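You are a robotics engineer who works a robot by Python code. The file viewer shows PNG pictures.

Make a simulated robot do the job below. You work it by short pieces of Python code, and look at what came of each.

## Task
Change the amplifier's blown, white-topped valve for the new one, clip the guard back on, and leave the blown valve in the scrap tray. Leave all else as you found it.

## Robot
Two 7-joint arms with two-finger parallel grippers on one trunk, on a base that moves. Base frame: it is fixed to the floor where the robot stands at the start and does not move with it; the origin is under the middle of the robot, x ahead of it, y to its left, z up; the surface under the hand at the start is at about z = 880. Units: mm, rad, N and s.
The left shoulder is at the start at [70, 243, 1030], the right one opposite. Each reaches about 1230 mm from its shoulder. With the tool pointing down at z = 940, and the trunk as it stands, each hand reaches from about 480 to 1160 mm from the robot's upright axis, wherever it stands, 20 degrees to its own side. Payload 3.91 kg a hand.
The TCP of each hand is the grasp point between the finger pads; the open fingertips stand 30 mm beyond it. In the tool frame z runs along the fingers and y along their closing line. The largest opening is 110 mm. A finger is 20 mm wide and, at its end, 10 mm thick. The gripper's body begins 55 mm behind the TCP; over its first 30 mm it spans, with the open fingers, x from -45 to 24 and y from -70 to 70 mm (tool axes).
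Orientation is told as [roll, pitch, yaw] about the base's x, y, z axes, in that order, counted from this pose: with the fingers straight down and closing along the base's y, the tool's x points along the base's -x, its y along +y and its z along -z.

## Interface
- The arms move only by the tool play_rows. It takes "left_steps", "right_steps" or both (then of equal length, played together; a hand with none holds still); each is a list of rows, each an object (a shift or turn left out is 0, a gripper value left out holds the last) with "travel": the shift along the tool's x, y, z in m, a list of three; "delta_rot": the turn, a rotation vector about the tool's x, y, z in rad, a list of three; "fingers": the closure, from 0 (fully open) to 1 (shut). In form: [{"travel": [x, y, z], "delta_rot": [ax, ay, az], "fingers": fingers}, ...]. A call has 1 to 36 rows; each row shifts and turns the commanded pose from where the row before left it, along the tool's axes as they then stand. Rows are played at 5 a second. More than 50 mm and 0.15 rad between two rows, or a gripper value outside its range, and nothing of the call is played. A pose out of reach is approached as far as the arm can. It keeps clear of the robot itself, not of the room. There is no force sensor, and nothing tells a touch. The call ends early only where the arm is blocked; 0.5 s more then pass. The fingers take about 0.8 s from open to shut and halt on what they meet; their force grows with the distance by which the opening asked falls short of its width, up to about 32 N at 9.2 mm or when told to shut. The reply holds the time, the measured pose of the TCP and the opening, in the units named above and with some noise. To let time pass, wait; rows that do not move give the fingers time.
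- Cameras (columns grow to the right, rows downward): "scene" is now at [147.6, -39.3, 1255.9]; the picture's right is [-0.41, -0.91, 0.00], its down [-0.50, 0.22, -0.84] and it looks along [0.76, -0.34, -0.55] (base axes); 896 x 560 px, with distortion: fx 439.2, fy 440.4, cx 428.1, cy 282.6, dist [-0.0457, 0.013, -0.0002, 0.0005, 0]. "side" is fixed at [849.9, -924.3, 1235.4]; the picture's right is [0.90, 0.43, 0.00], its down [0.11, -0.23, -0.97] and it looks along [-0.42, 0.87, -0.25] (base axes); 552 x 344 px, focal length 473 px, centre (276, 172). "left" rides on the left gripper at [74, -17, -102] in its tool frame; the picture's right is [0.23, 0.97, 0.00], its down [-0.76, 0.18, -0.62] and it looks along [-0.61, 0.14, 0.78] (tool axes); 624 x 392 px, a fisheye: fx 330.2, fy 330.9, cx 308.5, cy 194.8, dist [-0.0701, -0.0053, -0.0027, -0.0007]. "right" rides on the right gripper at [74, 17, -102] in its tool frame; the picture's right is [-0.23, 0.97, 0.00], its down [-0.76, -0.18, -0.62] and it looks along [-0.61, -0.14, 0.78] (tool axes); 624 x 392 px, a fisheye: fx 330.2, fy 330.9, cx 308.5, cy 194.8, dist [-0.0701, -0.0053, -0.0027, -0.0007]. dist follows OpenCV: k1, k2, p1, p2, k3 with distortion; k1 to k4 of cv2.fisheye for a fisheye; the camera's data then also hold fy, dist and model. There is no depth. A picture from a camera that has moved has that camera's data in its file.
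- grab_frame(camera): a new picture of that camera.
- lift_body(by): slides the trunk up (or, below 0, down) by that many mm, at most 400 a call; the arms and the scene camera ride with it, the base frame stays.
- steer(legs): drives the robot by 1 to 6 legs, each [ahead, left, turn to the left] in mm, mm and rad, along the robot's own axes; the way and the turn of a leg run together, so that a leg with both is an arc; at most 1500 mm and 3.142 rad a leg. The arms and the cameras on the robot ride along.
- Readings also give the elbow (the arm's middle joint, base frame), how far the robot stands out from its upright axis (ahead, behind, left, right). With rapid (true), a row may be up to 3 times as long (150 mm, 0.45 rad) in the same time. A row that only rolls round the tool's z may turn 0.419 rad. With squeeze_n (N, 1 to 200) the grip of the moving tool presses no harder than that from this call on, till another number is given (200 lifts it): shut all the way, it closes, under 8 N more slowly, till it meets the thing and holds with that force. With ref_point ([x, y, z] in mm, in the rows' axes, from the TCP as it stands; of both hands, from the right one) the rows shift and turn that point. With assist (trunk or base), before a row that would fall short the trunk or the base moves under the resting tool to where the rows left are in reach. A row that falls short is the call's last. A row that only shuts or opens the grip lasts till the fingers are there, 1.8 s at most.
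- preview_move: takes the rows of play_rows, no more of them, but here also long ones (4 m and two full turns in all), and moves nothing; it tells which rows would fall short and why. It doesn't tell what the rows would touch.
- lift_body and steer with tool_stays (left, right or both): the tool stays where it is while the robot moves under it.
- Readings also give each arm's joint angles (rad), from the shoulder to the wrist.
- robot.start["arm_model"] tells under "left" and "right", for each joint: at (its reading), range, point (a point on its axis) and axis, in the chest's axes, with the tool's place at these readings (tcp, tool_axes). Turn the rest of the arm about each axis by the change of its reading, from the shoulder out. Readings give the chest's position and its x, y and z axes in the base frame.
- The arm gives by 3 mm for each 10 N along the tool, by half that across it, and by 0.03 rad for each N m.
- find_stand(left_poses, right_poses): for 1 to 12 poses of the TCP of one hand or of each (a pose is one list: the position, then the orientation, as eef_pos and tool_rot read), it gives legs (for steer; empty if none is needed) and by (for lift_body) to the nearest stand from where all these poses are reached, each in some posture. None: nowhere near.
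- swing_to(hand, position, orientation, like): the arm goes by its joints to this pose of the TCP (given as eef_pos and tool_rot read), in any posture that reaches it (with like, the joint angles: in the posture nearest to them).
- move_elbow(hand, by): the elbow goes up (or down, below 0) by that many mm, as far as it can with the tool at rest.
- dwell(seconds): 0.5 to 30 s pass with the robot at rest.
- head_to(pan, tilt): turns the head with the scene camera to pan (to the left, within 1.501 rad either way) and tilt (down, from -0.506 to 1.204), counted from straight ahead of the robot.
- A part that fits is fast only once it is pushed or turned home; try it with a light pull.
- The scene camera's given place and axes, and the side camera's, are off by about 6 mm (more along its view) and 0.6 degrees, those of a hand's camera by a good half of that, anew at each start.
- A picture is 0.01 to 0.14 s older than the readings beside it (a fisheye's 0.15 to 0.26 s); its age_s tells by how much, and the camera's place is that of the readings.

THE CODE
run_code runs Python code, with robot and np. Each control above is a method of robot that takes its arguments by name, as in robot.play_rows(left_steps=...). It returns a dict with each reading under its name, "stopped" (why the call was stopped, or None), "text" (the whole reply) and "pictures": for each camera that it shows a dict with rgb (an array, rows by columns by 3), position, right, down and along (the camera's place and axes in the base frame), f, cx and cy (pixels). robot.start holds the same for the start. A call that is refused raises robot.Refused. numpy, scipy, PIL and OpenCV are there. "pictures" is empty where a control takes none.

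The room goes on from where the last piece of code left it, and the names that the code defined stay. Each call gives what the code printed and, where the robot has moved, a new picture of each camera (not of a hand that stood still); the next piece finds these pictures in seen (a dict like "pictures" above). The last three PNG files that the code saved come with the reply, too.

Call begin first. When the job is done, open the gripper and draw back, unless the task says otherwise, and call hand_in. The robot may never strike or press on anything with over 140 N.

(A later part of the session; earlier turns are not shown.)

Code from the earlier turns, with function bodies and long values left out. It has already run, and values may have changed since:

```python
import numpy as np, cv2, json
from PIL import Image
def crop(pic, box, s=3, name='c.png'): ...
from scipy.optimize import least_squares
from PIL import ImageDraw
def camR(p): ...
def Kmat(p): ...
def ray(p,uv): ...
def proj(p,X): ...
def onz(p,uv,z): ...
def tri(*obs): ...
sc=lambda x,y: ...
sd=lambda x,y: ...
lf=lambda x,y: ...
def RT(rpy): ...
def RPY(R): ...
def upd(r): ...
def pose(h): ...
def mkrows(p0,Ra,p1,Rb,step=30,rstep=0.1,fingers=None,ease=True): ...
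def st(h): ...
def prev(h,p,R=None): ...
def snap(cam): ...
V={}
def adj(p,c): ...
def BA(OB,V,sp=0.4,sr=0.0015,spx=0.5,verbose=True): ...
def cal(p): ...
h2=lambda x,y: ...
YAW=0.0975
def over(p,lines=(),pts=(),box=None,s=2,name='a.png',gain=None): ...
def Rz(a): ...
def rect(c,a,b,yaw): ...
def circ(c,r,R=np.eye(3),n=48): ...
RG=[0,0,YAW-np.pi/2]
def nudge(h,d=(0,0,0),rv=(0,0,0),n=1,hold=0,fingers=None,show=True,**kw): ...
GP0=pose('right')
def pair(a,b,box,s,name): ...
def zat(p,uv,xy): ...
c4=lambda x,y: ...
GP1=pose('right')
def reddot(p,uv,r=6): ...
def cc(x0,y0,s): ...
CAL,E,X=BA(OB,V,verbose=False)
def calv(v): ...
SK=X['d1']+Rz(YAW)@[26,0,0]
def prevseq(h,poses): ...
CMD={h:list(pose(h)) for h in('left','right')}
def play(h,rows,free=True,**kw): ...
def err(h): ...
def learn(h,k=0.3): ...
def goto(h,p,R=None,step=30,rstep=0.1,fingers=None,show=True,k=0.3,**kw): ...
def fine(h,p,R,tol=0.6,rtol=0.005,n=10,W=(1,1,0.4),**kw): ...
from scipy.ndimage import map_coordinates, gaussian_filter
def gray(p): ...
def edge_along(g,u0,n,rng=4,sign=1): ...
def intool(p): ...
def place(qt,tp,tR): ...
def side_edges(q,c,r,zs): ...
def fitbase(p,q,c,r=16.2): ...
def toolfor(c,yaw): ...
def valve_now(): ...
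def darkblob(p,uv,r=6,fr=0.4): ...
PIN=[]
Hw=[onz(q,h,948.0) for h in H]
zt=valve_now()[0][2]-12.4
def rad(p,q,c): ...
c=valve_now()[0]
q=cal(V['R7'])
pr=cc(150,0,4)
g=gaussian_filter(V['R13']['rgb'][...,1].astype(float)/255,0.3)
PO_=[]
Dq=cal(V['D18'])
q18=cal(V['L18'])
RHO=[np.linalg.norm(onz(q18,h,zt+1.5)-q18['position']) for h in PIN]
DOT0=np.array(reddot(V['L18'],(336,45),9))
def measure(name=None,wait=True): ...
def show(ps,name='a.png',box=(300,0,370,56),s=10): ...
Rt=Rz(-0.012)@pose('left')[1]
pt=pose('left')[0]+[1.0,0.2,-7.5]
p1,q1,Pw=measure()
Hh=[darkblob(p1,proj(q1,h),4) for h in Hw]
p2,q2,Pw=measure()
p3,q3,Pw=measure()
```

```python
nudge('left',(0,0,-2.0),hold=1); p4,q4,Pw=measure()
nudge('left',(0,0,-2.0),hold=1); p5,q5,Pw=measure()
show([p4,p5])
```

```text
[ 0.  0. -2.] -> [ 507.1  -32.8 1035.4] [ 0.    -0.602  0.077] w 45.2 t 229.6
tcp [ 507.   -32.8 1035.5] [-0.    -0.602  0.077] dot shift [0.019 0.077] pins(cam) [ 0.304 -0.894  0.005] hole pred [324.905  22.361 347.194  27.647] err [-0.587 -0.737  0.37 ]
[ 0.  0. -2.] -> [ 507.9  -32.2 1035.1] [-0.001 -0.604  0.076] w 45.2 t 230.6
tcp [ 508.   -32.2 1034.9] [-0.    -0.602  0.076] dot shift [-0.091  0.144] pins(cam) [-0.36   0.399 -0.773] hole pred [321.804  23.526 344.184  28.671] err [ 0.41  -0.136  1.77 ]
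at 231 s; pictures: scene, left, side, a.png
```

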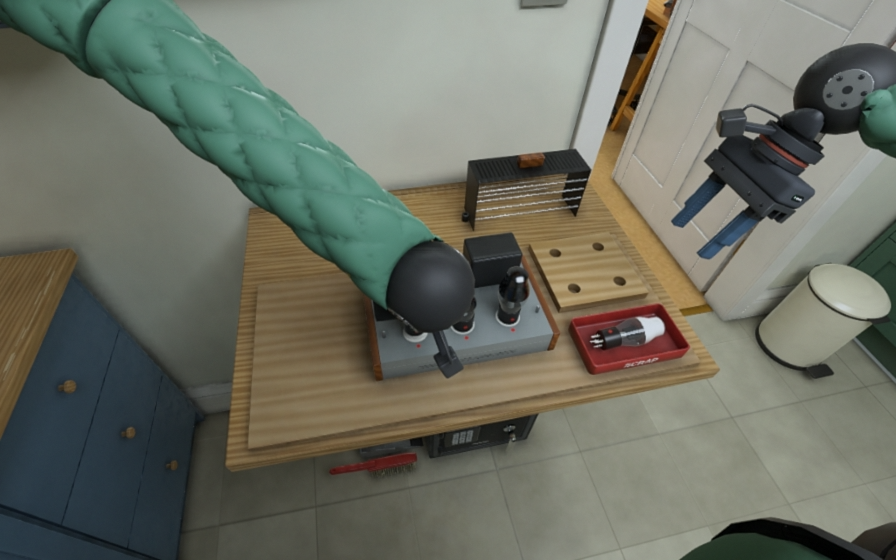

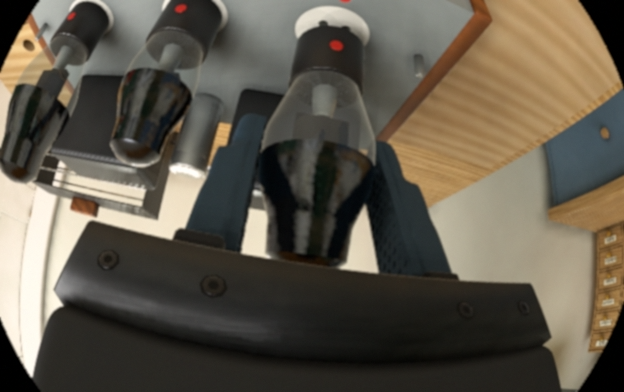

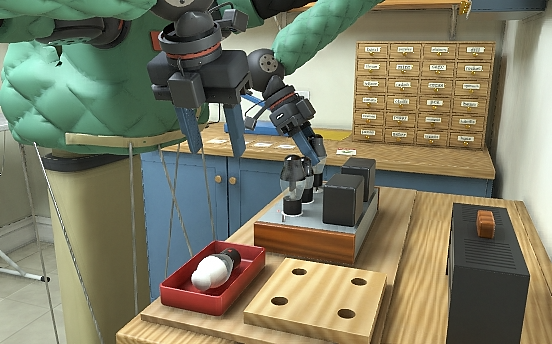

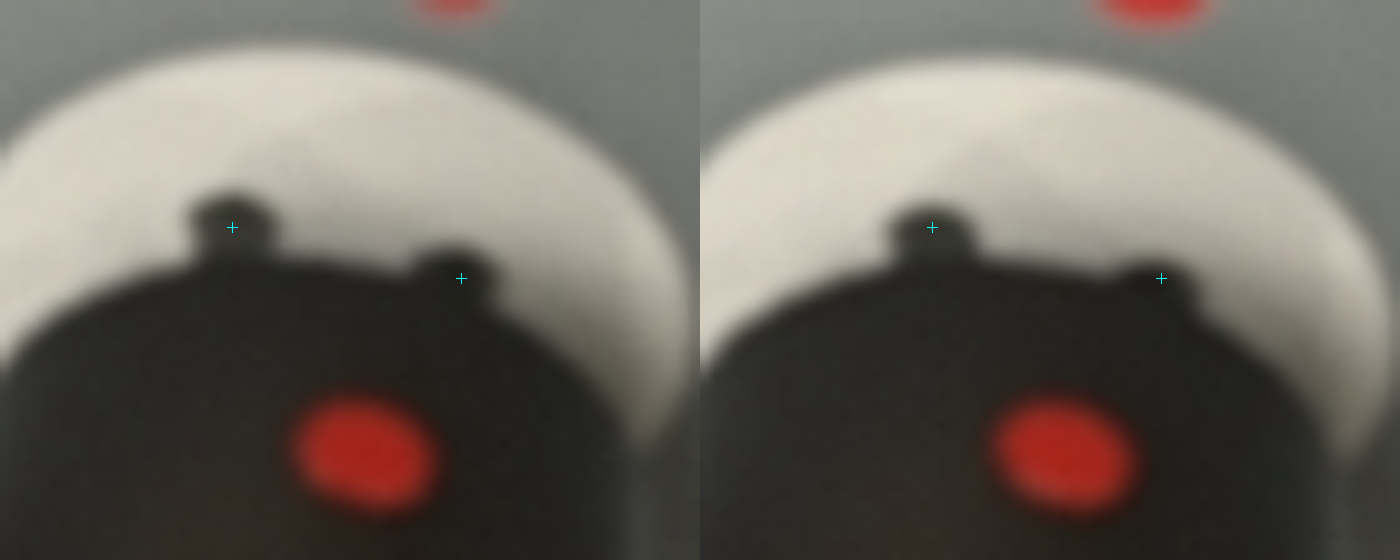

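```python
ps=[]
for i in range(8):
    nudge('left',(0,0,-2.0),hold=1,show=False); p,q,Pw=measure(); ps.append(p)
    if err('left')[2]>5 or np.linalg.norm(np.array(reddot(p,(336,45),9))-DOT0)>2.5: break
show([ps[0],ps[len(ps)//2],ps[-2],ps[-1]],box=(290,0,380,70),s=8)
```

```text
tcp [ 509.   -32.8 1031.4] [ 0.002 -0.603  0.073] dot shift [-0.076  0.16 ] pins(cam) [ 0.268 -0.172 -1.16 ] hole pred [323.198  23.524 345.63   28.751] err [ 1.407 -0.736  0.27 ]
tcp [ 508.7  -31.5 1031.2] [-0.    -0.602  0.077] dot shift [-0.079  0.155] pins(cam) [ 0.286 -1.121 -2.648] hole pred [324.724  25.836 347.251  31.114] err [1.106 0.569 2.07 ]
tcp [ 508.6  -31.4 1027.6] [ 0.001 -0.602  0.076] dot shift [-0.097  0.162] pins(cam) [ 0.254 -1.281 -4.826] hole pred [324.568  28.684 347.277  34.017] err [1.003 0.67  0.47 ]
tcp [ 506.5  -32.  1027.6] [ 0.004 -0.607  0.074] dot shift [-0.12   0.454] pins(cam) [-0.198 -0.129 -4.892] hole pred [322.057  29.032 344.794  34.244] err [-1.1    0.072  2.47 ]
tcp [ 508.   -31.8 1025.2] [ 0.004 -0.607  0.074] dot shift [-0.153  0.425] pins(cam) [ 0.293  1.005 -7.73 ] hole pred [319.511  31.395 342.601  36.639] err [0.406 0.281 2.07 ]
tcp [ 507.5  -32.6 1025.5] [ 0.004 -0.607  0.074] dot shift [-0.179  0.42 ] pins(cam) [-0.34  -0.23  -9.635] hole pred [321.163  35.421 344.32   40.651] err [-0.087 -0.511  4.37 ]
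tcp [ 507.7  -33.1 1024.8] [ 0.004 -0.607  0.074] dot shift [-0.127  0.455] pins(cam) [  0.143  -1.158 -10.141] hole pred [323.212  35.989 346.409  41.322] err [ 0.12  -1.003  5.67 ]
at 239 s; pictures: scene, left, side, a.png
```

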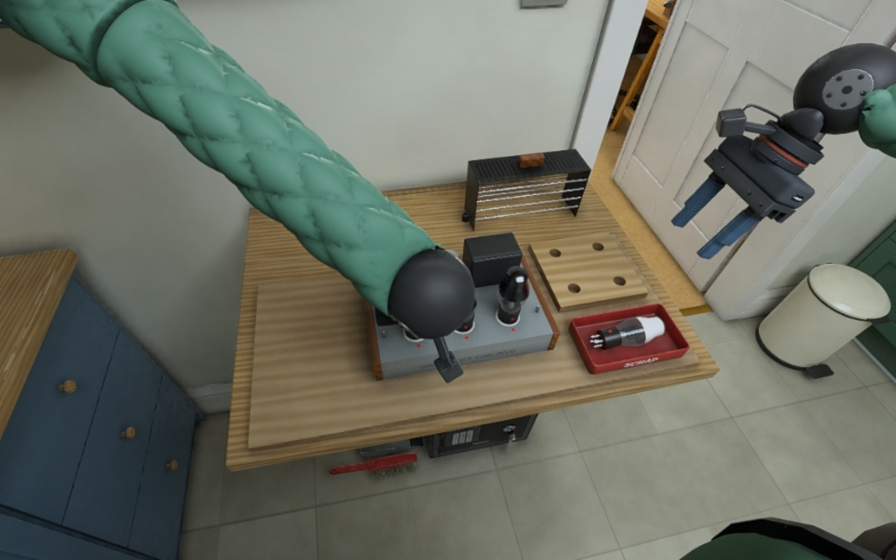

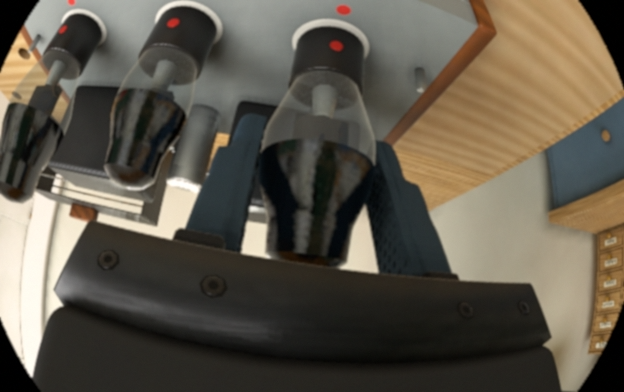

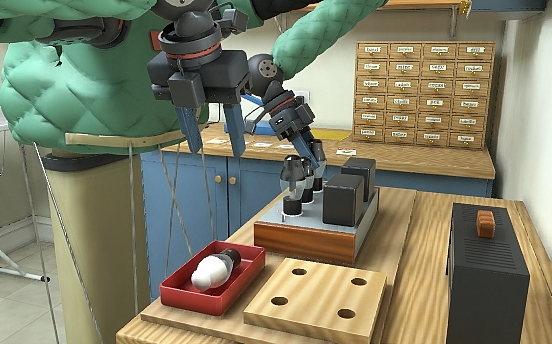

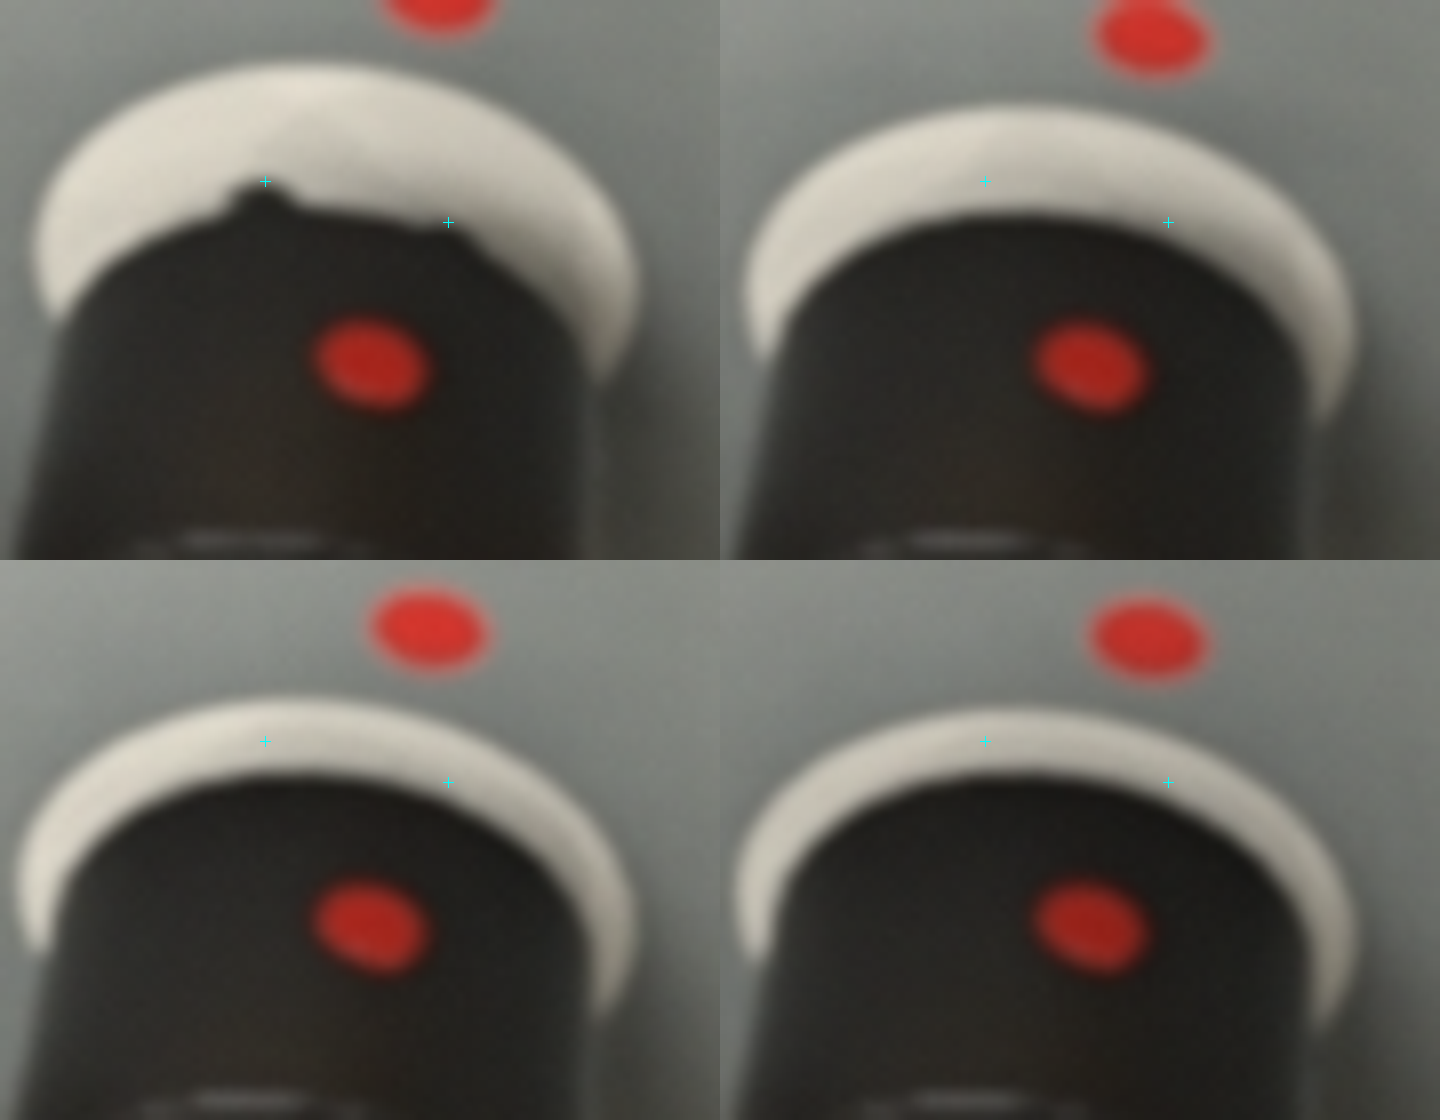

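```python
def seat(p,verbose=True):
    q=cal(p); ks=['d1','v2']; 
    obs={k:np.array(reddot(p,proj(q,X[k]),8)) for k in ks}
    s=least_squares(lambda t:np.r_[np.concatenate([(proj(dict(q,position=q['position']+t),X[k])-obs[k])/0.2 for k in ks]),t/1.2],np.zeros(3))
    q2=dict(q,position=q['position']+s.x); d=reddot(p,proj(q2,X['v1']),9); r=zat(q2,d,X['v1'][:2])
    if verbose: print('cam shift',s.x,'valve dot',r,'gap',round(r[2]-X['v1'][2],2))
    return r[2]-X['v1'][2]
for p in ps[-3:]: seat(p)
print('old',seat(V['R7']),seat(V['L9']))
for i in range(2):
    nudge('left',(0,0,-1.5),hold=1,show=False); p,q,Pw=measure(); ps.append(p); g_=seat(p)
show(ps[-4:],box=(290,0,380,70),s=8)
```

```text
cam shift [-0.426 -1.554  0.761] valve dot [497.952 -33.287 966.011] gap 4.0
cam shift [ 0.251 -0.331  0.755] valve dot [497.971 -33.359 964.115] gap 2.1
cam shift [-0.233  0.623  0.121] valve dot [497.962 -33.325 963.038] gap 1.03
cam shift [0.073 0.253 0.518] valve dot [497.99  -33.567 962.185] gap 0.17
cam shift [-0.088 -0.593 -0.226] valve dot [497.978 -33.409 962.017] gap 0.01
old 0.173127473221939 0.005664717802460473
tcp [ 508.   -31.8 1022.6] [ 0.004 -0.607  0.074] dot shift [-0.12   0.447] pins(cam) [ -0.287  -0.837 -11.079] hole pred [322.143  37.63  345.403  42.924] err [0.425 0.303 4.97 ]
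cam shift [ 0.267  0.309 -0.548] valve dot [497.965 -33.339 961.452] gap -0.56
tcp [ 508.3  -32.1 1022.3] [ 0.003 -0.608  0.076] dot shift [0.766 0.61 ] pins(cam) [ -0.418  -0.529 -12.781] hole pred [321.962  40.056 345.338  45.486] err [0.73  0.009 6.17 ]
cam shift [0.641 0.049 0.828] valve dot [497.977 -33.385 961.292] gap -0.72
at 241 s; pictures: scene, side, a.png
```

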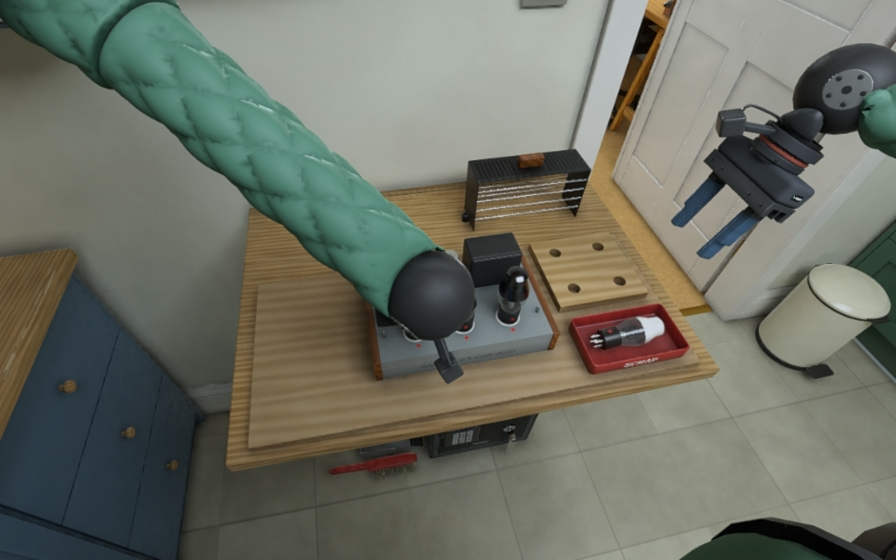

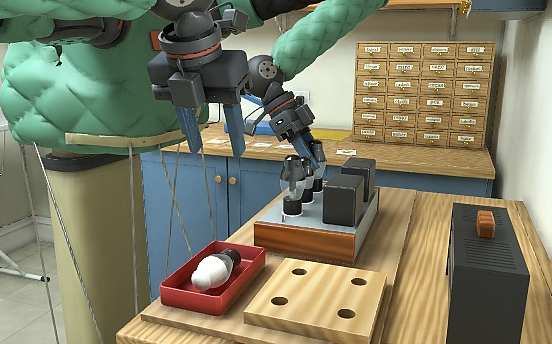

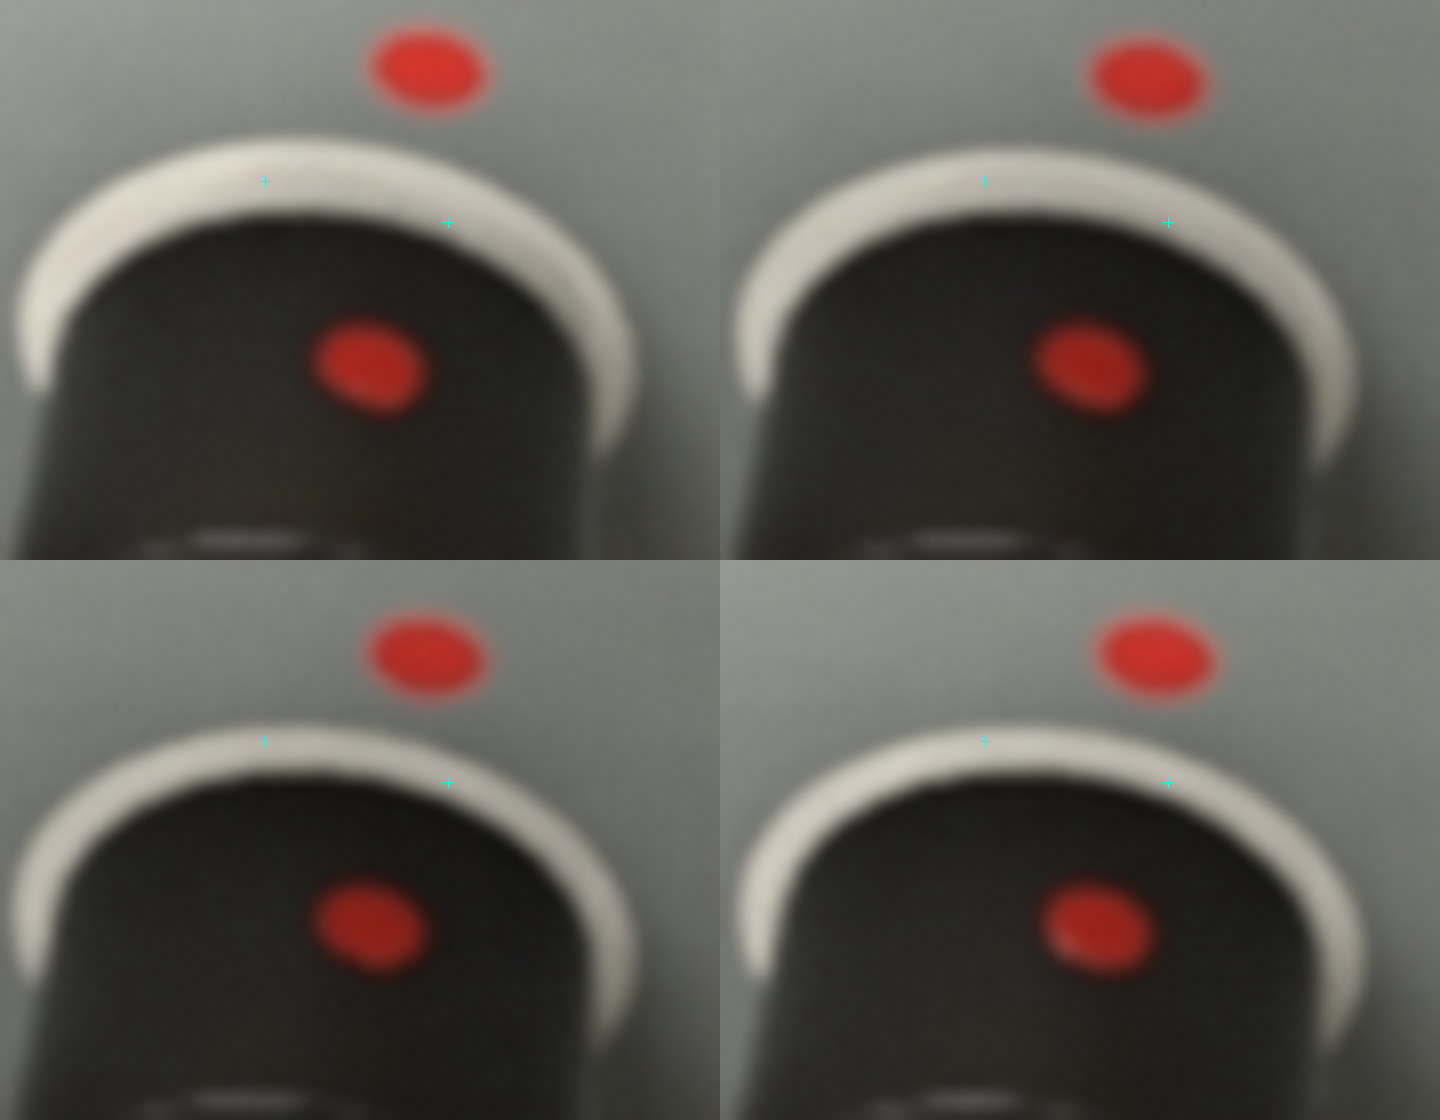

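```python
nudge('left',(0,0,-1.5),hold=1,show=False); p,q,Pw=measure(); seat(p)
nudge('left',(0,0,4),n=2,hold=1,show=False); p,q,Pw=measure(); seat(p)
nudge('left',(0,0,2.5),hold=1,show=False); p,q,Pw=measure(); seat(p)
nudge('left',(0,0,1.2),hold=1,show=False); p,q,Pw=measure(); seat(p)
nudge('left',(0,0,1.0),hold=1,show=False); p,q,Pw=measure(); seat(p)
```

```text
tcp [ 508.3  -33.4 1021.7] [-0.002 -0.612  0.078] dot shift [1.371 1.336] pins(cam) [  0.489  -1.317 -11.381] hole pred [324.904  38.245 348.189  43.765] err [ 0.736 -1.285  7.07 ]
cam shift [ 0.705  0.867 -0.922] valve dot [498.014 -33.521 961.66 ] gap -0.35
tcp [ 508.2  -33.5 1021.7] [-0.002 -0.61   0.079] dot shift [1.334 1.426] pins(cam) [ -0.026  -0.386 -12.101] hole pred [322.616  39.401 345.962  44.861] err [ 0.601 -1.384  3.07 ]
cam shift [ 0.97  -0.066 -0.131] valve dot [498.016 -33.528 961.593] gap -0.42
tcp [ 508.3  -33.2 1021.7] [-0.006 -0.607  0.081] dot shift [1.238 1.556] pins(cam) [  0.26   -1.177 -11.976] hole pred [324.187  39.402 347.516  44.939] err [ 0.685 -1.082  0.57 ]
cam shift [ 0.616  0.671 -0.222] valve dot [497.992 -33.439 961.604] gap -0.41
tcp [ 507.5  -33.4 1021.9] [-0.005 -0.604  0.081] dot shift [0.822 2.012] pins(cam) [ -0.199  -1.379 -11.65 ] hole pred [323.963  40.129 347.207  45.626] err [-0.12  -1.278 -0.43 ]
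cam shift [ 0.564  0.724 -0.206] valve dot [497.996 -33.455 961.423] gap -0.59
tcp [ 507.7  -33.5 1022. ] [-0.004 -0.6    0.077] dot shift [0.727 2.074] pins(cam) [ -0.108  -1.064 -11.179] hole pred [323.445  39.213 346.67   44.698] err [ 0.079 -1.374 -1.33 ]
cam shift [ 0.319  0.385 -0.613] valve dot [498.005 -33.488 961.458] gap -0.55
at 246 s; pictures: scene, side
```

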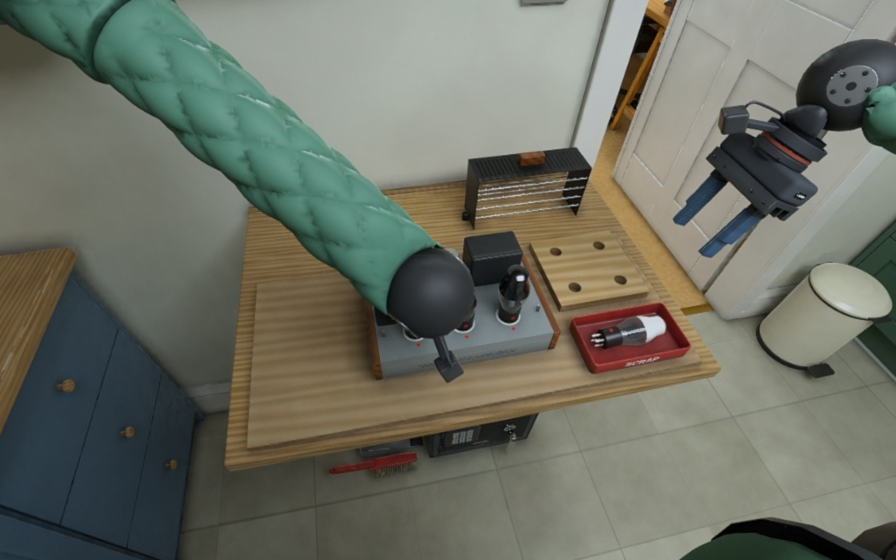

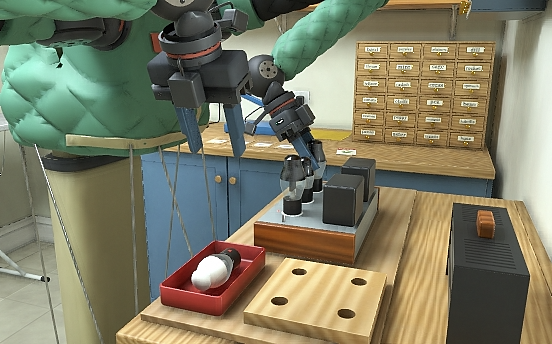

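```python
nudge('left',(0,-0.6,-5),n=2,hold=2); nudge('left',(0,0,3.5),n=2,hold=1)
play('left',[{'fingers':0.55},{},{'fingers':0.45},{},{}]); st('left')
upd(robot.dwell(seconds=0.6)); p=snap('left'); seat(p)
pL_,RL_=CMD['left']
goto('left',pL_-RL_[:,2]*45,RL_,step=8)
goto('left',[470,-50,1080],[0,-0.45,YAW],step=8,rstep=0.03); upd(robot.dwell(seconds=0.6)); V['L19']=snap('left'); seat(V['L19'])
pair(V['L9'],V['L19'],(200,0,420,220),4,'a.png')
```

```text
[ 0.  -0.6 -5. ] -> [ 507.3  -33.7 1021.9] [ 0.    -0.607  0.077] w 45.2 t 246.8
[0.  0.  3.5] -> [ 508.2  -33.3 1021.1] [ 0.004 -0.601  0.075] w 45.2 t 247.5
left [ 508.3  -33.2 1021.3] [ 0.    -0.604  0.077] w 60.4 q [ 1.902  0.223 -2.168  2.407 -2.224  1.401 -0.742] elb [ 579.6  335.2 1461.9]
cam shift [0.169 0.634 0.762] valve dot [498.053 -33.663 961.748] gap -0.26
left [ 482.5  -34.6 1059. ] [ 0.    -0.604  0.077] w 60.4 q [ 1.955  0.218 -2.108  2.464 -2.145  1.431 -0.721] elb [ 570.7  329.4 1489.6]
   err [0.313 0.023 0.118] [ 0.621 -0.554  1.098]
left [ 469.9  -49.4 1080.4] [-0.005 -0.447  0.092] w 60.4 q [ 1.962  0.25  -2.016  2.436 -1.95   1.354 -0.812] elb [ 569.1  343.  1494.8]
   err [-0.1  0.6  0.4] [-4.769  2.56  -7.668]
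cam shift [-1.371  0.563  0.26 ] valve dot [498.024 -33.537 961.659] gap -0.35
at 255 s; pictures: scene, left, side, a.png
```

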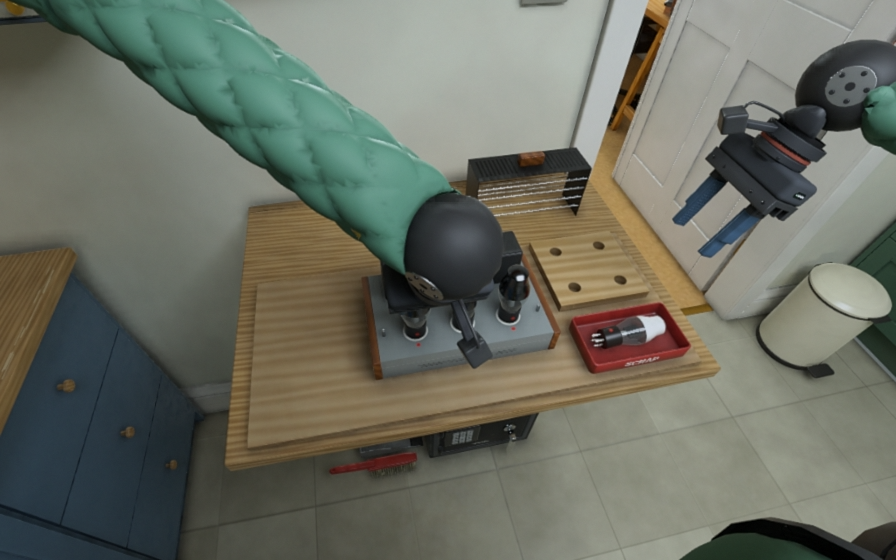

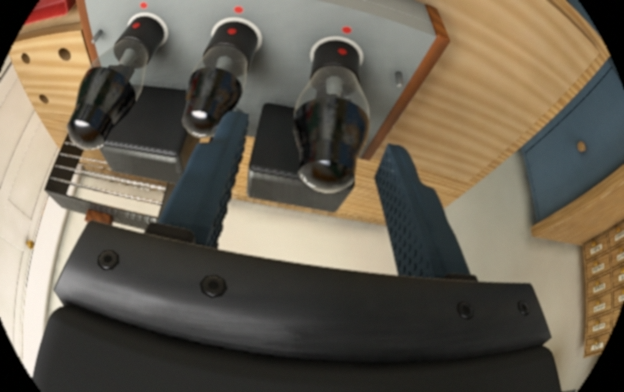

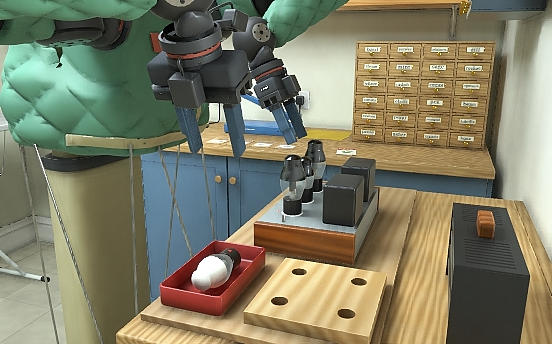

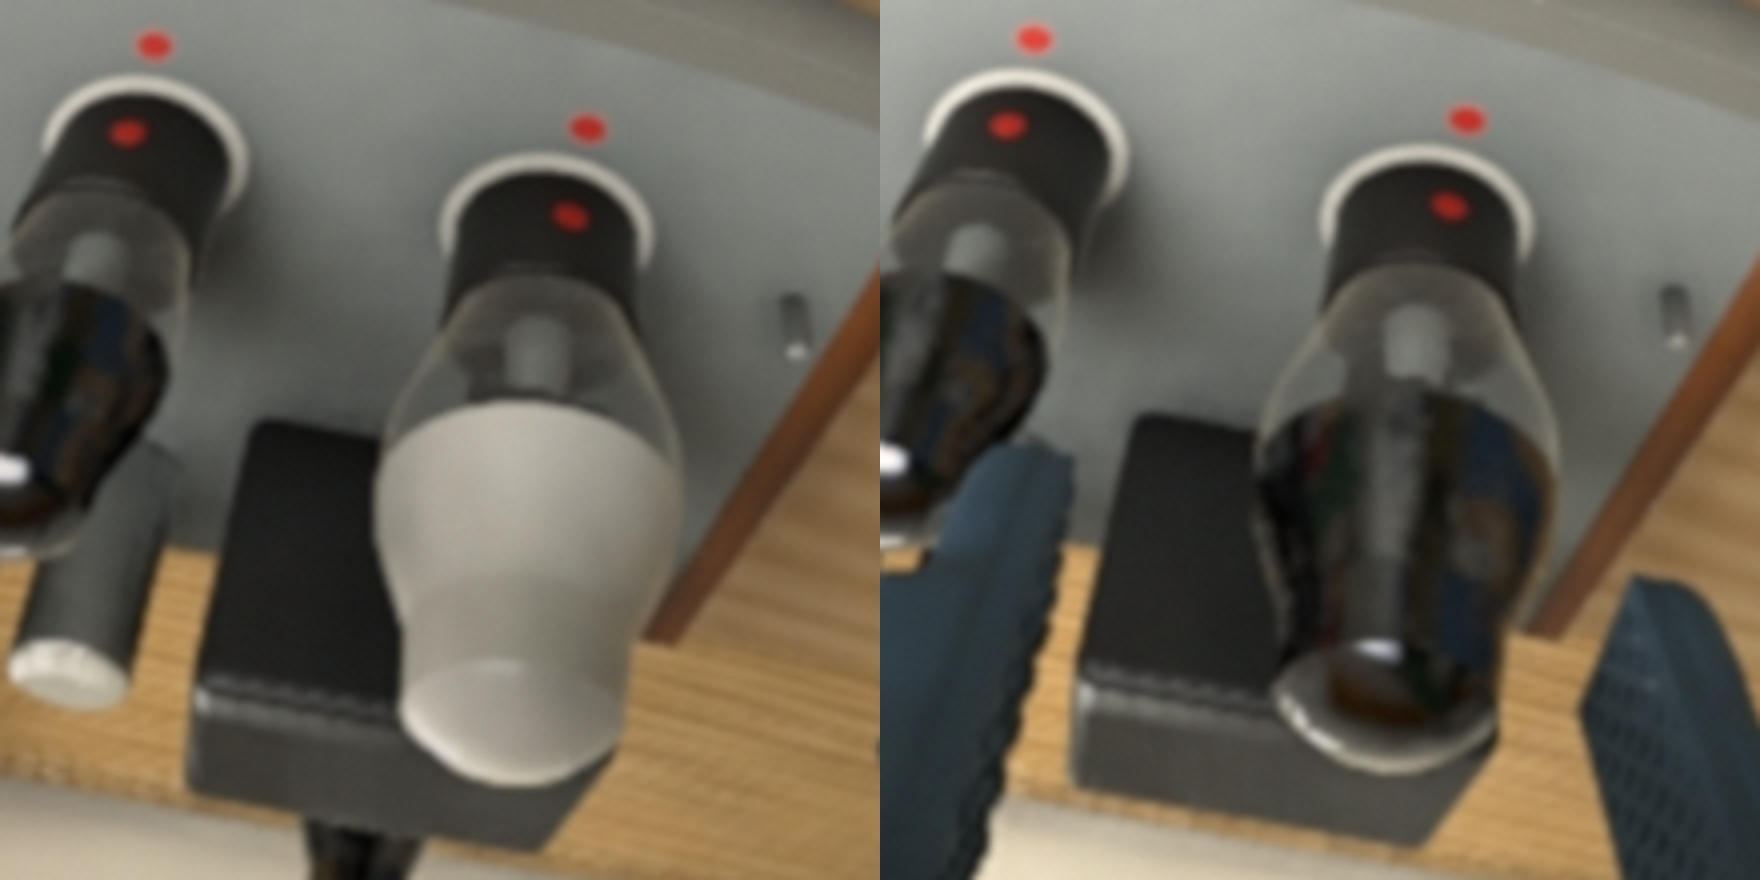

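```python
goto('left',[480,0,1150],[0,-0.3,-0.2],fingers=0.0)
prevseq('left',[([480,120,1130],[0,-0.3,-1.1]),([480,100,1000],[0,-0.3,-1.1])])
goto('left',[490,130,1130],[0,-0.3,-1.1])
goto('right',[650,-330,1200],RG,fingers=0.55)
r=upd(robot.lift_body(by=-110,tool_stays='both')); st('left'); st('right')
for h in CMD: CMD[h]=list(pose(h))
upd(robot.head_to(pan=-0.2,tilt=0.8))
print(GP0[0],RPY(GP0[1]),GP1[0],RPY(GP1[1]))
GP=np.array([849.1,-288.6,1038.0])
goto('right',GP+[0,0,130],RG,k=0.5)
goto('right',GP+[0,0,40],RG,step=15); upd(robot.dwell(seconds=0.5))
```

```text
left [ 480.4    1.6 1149.8] [ 0.001 -0.307 -0.206] w 110.0 q [ 2.065  0.49  -1.96   2.473 -1.728  1.197 -1.356] elb [ 511.8  466.  1532. ]
   err [ 0.4  1.6 -0.2] [-0.477 -7.049 -5.701]
3 5 left hand would fall short: row 2, 3 (row 2: joint 4 at its end (1 is at the shoulder); short by 21.0 mm and 0.157 rad; another posture of the arm reaches the last pose; with assist the robot looks for a place from which the rows are in reach)
left [ 491.6  130.2 1130.9] [ 0.003 -0.296 -1.099] w 110.0 q [ 2.089  0.922 -2.112  2.517 -1.625  0.986 -2.681] elb [ 388.3  652.6 1465.8]
   err [1.6 0.2 0.9] [ 4.866 -0.739  1.881]
right [ 649.6 -325.6 1200.4] [ 0.002 -0.003 -1.47 ] w 49.4 q [ 1.918  1.122 -1.808  2.105 -1.414  1.559 -0.707] elb [ 325.9 -715.3 1394.7]
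   err [-0.4  4.4  0.4] [-2.787 -2.287  3.299]
left [ 491.3  130.7 1131.2] [ 0.003 -0.296 -1.099] w 110.0 q [ 2.246  0.948 -1.988  2.485 -1.328  1.089 -2.784] elb [ 346.2  663.  1401. ]
right [ 648.9 -325.8 1200.6] [ 0.002 -0.002 -1.47 ] w 49.4 q [ 2.054  1.093 -1.754  2.042 -1.271  1.689 -0.724] elb [ 324.6 -706.2 1323.3]
[ 522.6 -106.6 1104.9] [-0.002 -0.003 -1.472] [ 849.1 -288.9 1037.9] [-0.002 -0.002 -1.474]
right [ 849.7 -289.  1167. ] [ 0.002 -0.003 -1.47 ] w 49.4 q [ 1.932  0.798 -1.785  1.574 -1.33   1.611 -0.916] elb [ 449.7 -604.2 1333.7]
   err [ 0.6 -0.4 -1. ] [-2.787 -2.287  3.299]
right [ 849.9 -290.4 1076. ] [ 0.002 -0.002 -1.47 ] w 49.4 q [ 1.845  0.812 -1.82   1.611 -1.395  1.51  -0.901] elb [ 457.1 -610.  1295. ]
   err [ 0.8 -1.8 -2. ] [-1.792 -2.188  3.298]
at 271 s; pictures: scene, right, left, side
```

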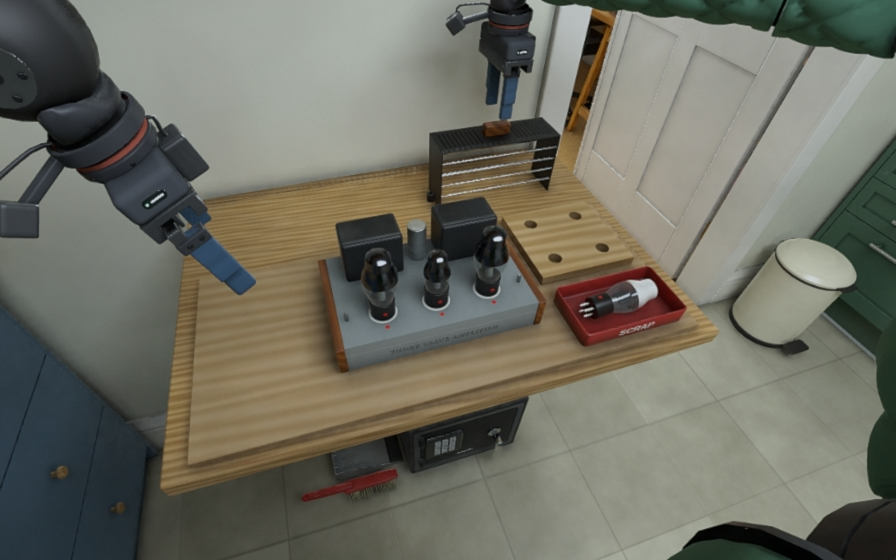

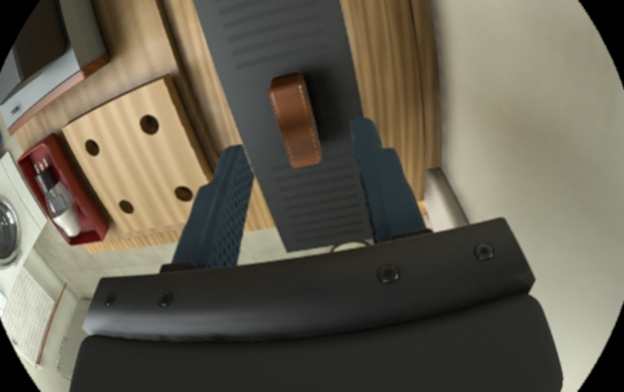

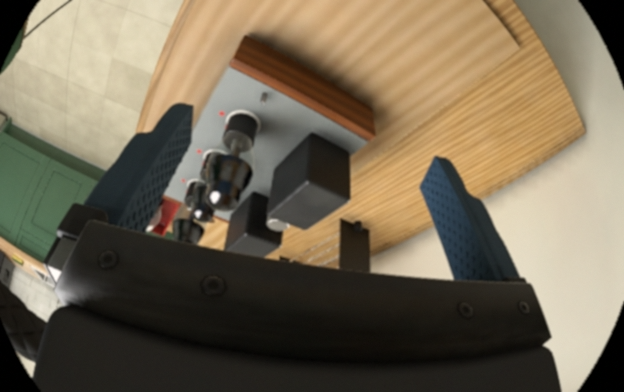

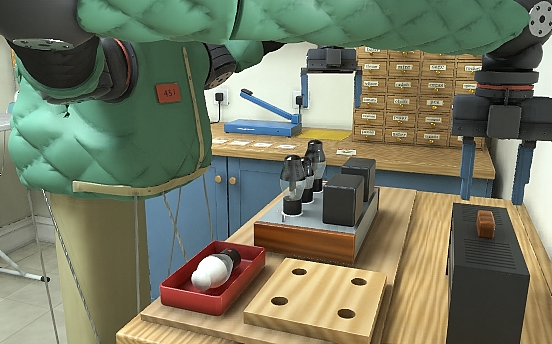

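```python
goto('right',GP+[0,0,12],RG,step=8); goto('right',GP,RG,step=4); upd(robot.dwell(seconds=0.6))
def shift(a,b,box):
    ga=gray(a).astype(np.float32); gb=gray(b).astype(np.float32)
    hp=lambda g:gaussian_filter(g,0.8)-gaussian_filter(g,5)
    ga,gb=hp(ga),hp(gb); x0,y0,x1,y1=box; m=12
    r=cv2.matchTemplate(gb[y0-m:y1+m,x0-m:x1+m],ga[y0:y1,x0:x1],cv2.TM_CCOEFF_NORMED); j,i=np.unravel_index(r.argmax(),r.shape)
    f=lambda a,b,c:0.5*(a-c)/(a-2*b+c)
    try: return np.round([i-m+f(*r[j,i-1:i+2]),j-m+f(*r[j-1:j+2,i]),r.max()],2)
    except Exception: return np.round([i-m,j-m,r.max()],2)
V['R16']=snap('right')
BX=[(200,20,250,95),(262,92,322,130),(165,20,200,80)]
for b_ in BX: print(shift(V['R_p2'],V['R16'],b_))
pair(V['R_p2'],V['R16'],(200,30,420,260),3,'a.png')
```

```text
right [ 849.9 -288.2 1051.2] [ 0.002 -0.003 -1.47 ] w 49.4 q [ 1.815  0.815 -1.826  1.62  -1.417  1.482 -0.894] elb [ 457.1 -611.  1287.4]
   err [0.8 0.4 1.2] [-2.787 -2.287  3.299]
right [ 850.2 -289.3 1037.5] [ 0.002 -0.002 -1.47 ] w 49.4 q [ 1.799  0.815 -1.829  1.62  -1.428  1.468 -0.894] elb [ 459.9 -609.6 1277.7]
   err [ 1.1 -0.7 -0.5] [-1.792 -2.188  3.298]
[-6.35 -0.45  0.97]
[-6.74 -0.39  0.96]
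[-4.1   3.32  0.92]
at 275 s; pictures: scene, right, side, a.png
```

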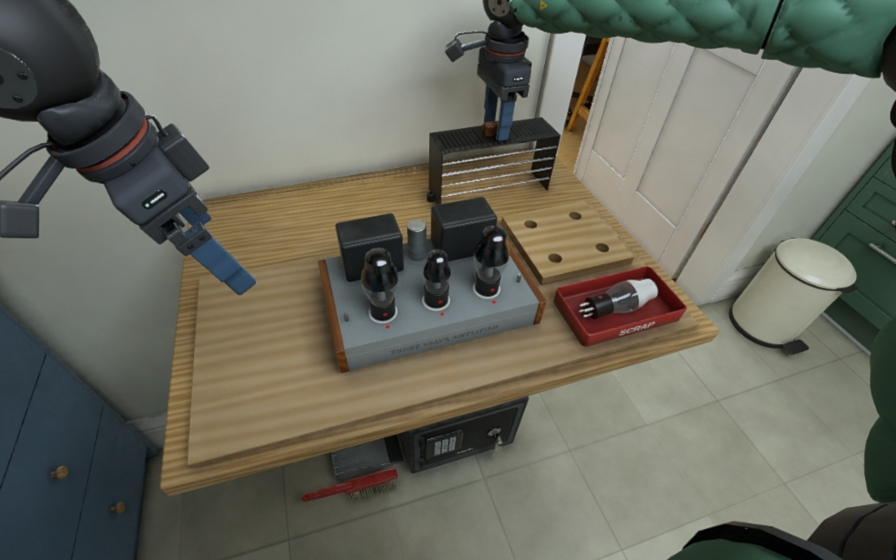

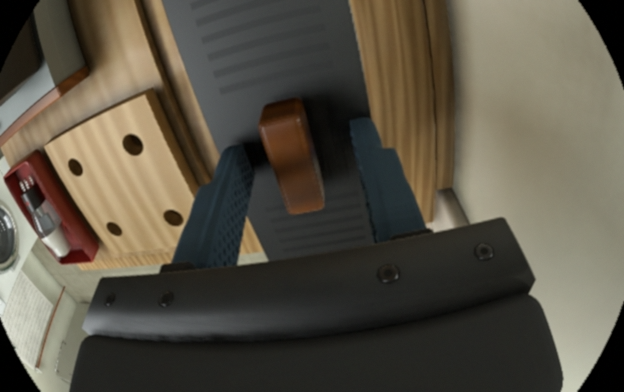

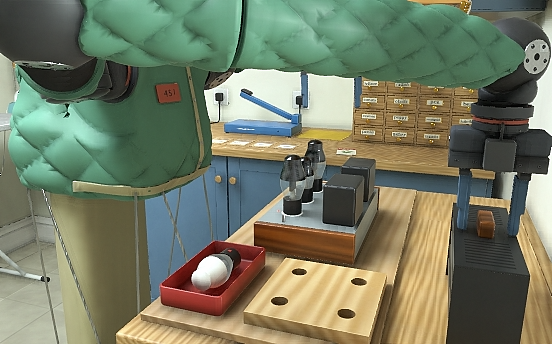

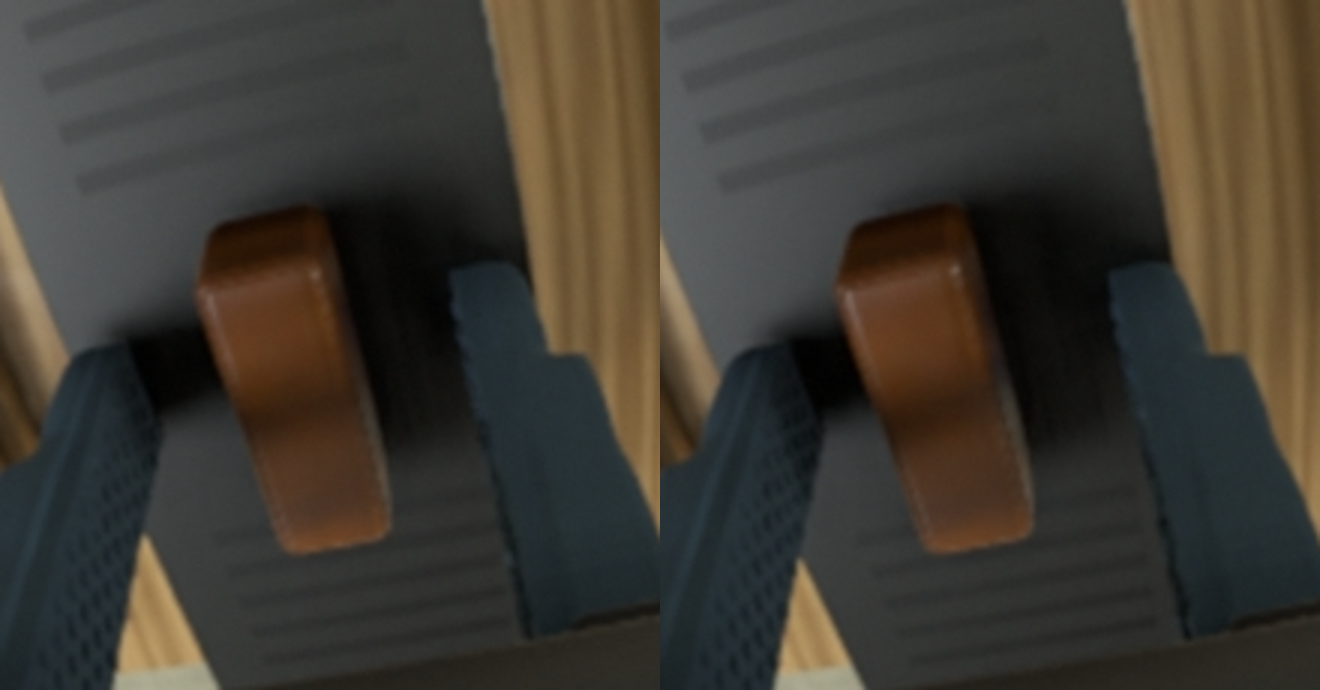

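```python
nudge('right',(-2.5,-0.3,0),hold=1); upd(robot.dwell(seconds=0.5)); V['R16']=snap('right')
for b_ in BX[:2]: print(shift(V['R_p2'],V['R16'],b_))
play('right',[{'fingers':0.7},{'fingers':0.78},{}],squeeze_n=200); play('right',[{'fingers':1.0},{},{}]); st('right')
upd(robot.dwell(seconds=0.5)); V['R17']=snap('right')
for b_ in BX[:2]: print(shift(V['R_g1'],V['R17'],b_))
nudge('right',(0,0,15),n=5,hold=1); nudge('right',(0,0,45),n=4,hold=1)
upd(robot.dwell(seconds=0.5)); V['R18']=snap('right')
for b_ in BX[:2]: print(shift(V['R_g1'],V['R18'],b_),shift(V['R_g0'],V['R_g1'],b_),shift(V['R_g1'],V['R_g2'],b_))
pair(V['R_g1'],V['R18'],(170,0,420,260),3,'a.png')
```

```text
[-2.5 -0.3  0. ] -> [ 847.  -289.7 1036.1] [ 0.002 -0.003 -1.47 ] w 49.4 t 275.8
[-0.31 -2.69  0.97]
[ 0.23 -2.57  0.98]
right [ 848.  -289.6 1037.6] [-0.001 -0.002 -1.48 ] w 17.5 q [ 1.805  0.817 -1.838  1.627 -1.424  1.464 -0.883] elb [ 457.2 -611.5 1284.2]
[-0.48 -0.79  0.96]
[-0.65 -0.65  0.93]
[ 0.  0. 15.] -> [ 847.7 -290.1 1053.1] [-0.001 -0.002 -1.481] w 17.5 t 280.4
[ 0.  0. 45.] -> [ 848.5 -289.1 1098. ] [-0.001 -0.002 -1.481] w 17.5 t 281.5
[ 3.76 -2.09  0.77] [ 0.14 -0.04  0.99] [ 0.37 -0.12  0.98]
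[-0.62 -0.65  0.93] [-0.   -0.04  1.  ] [0.06 0.03 0.99]
at 282 s; pictures: scene, right, side, a.png
```

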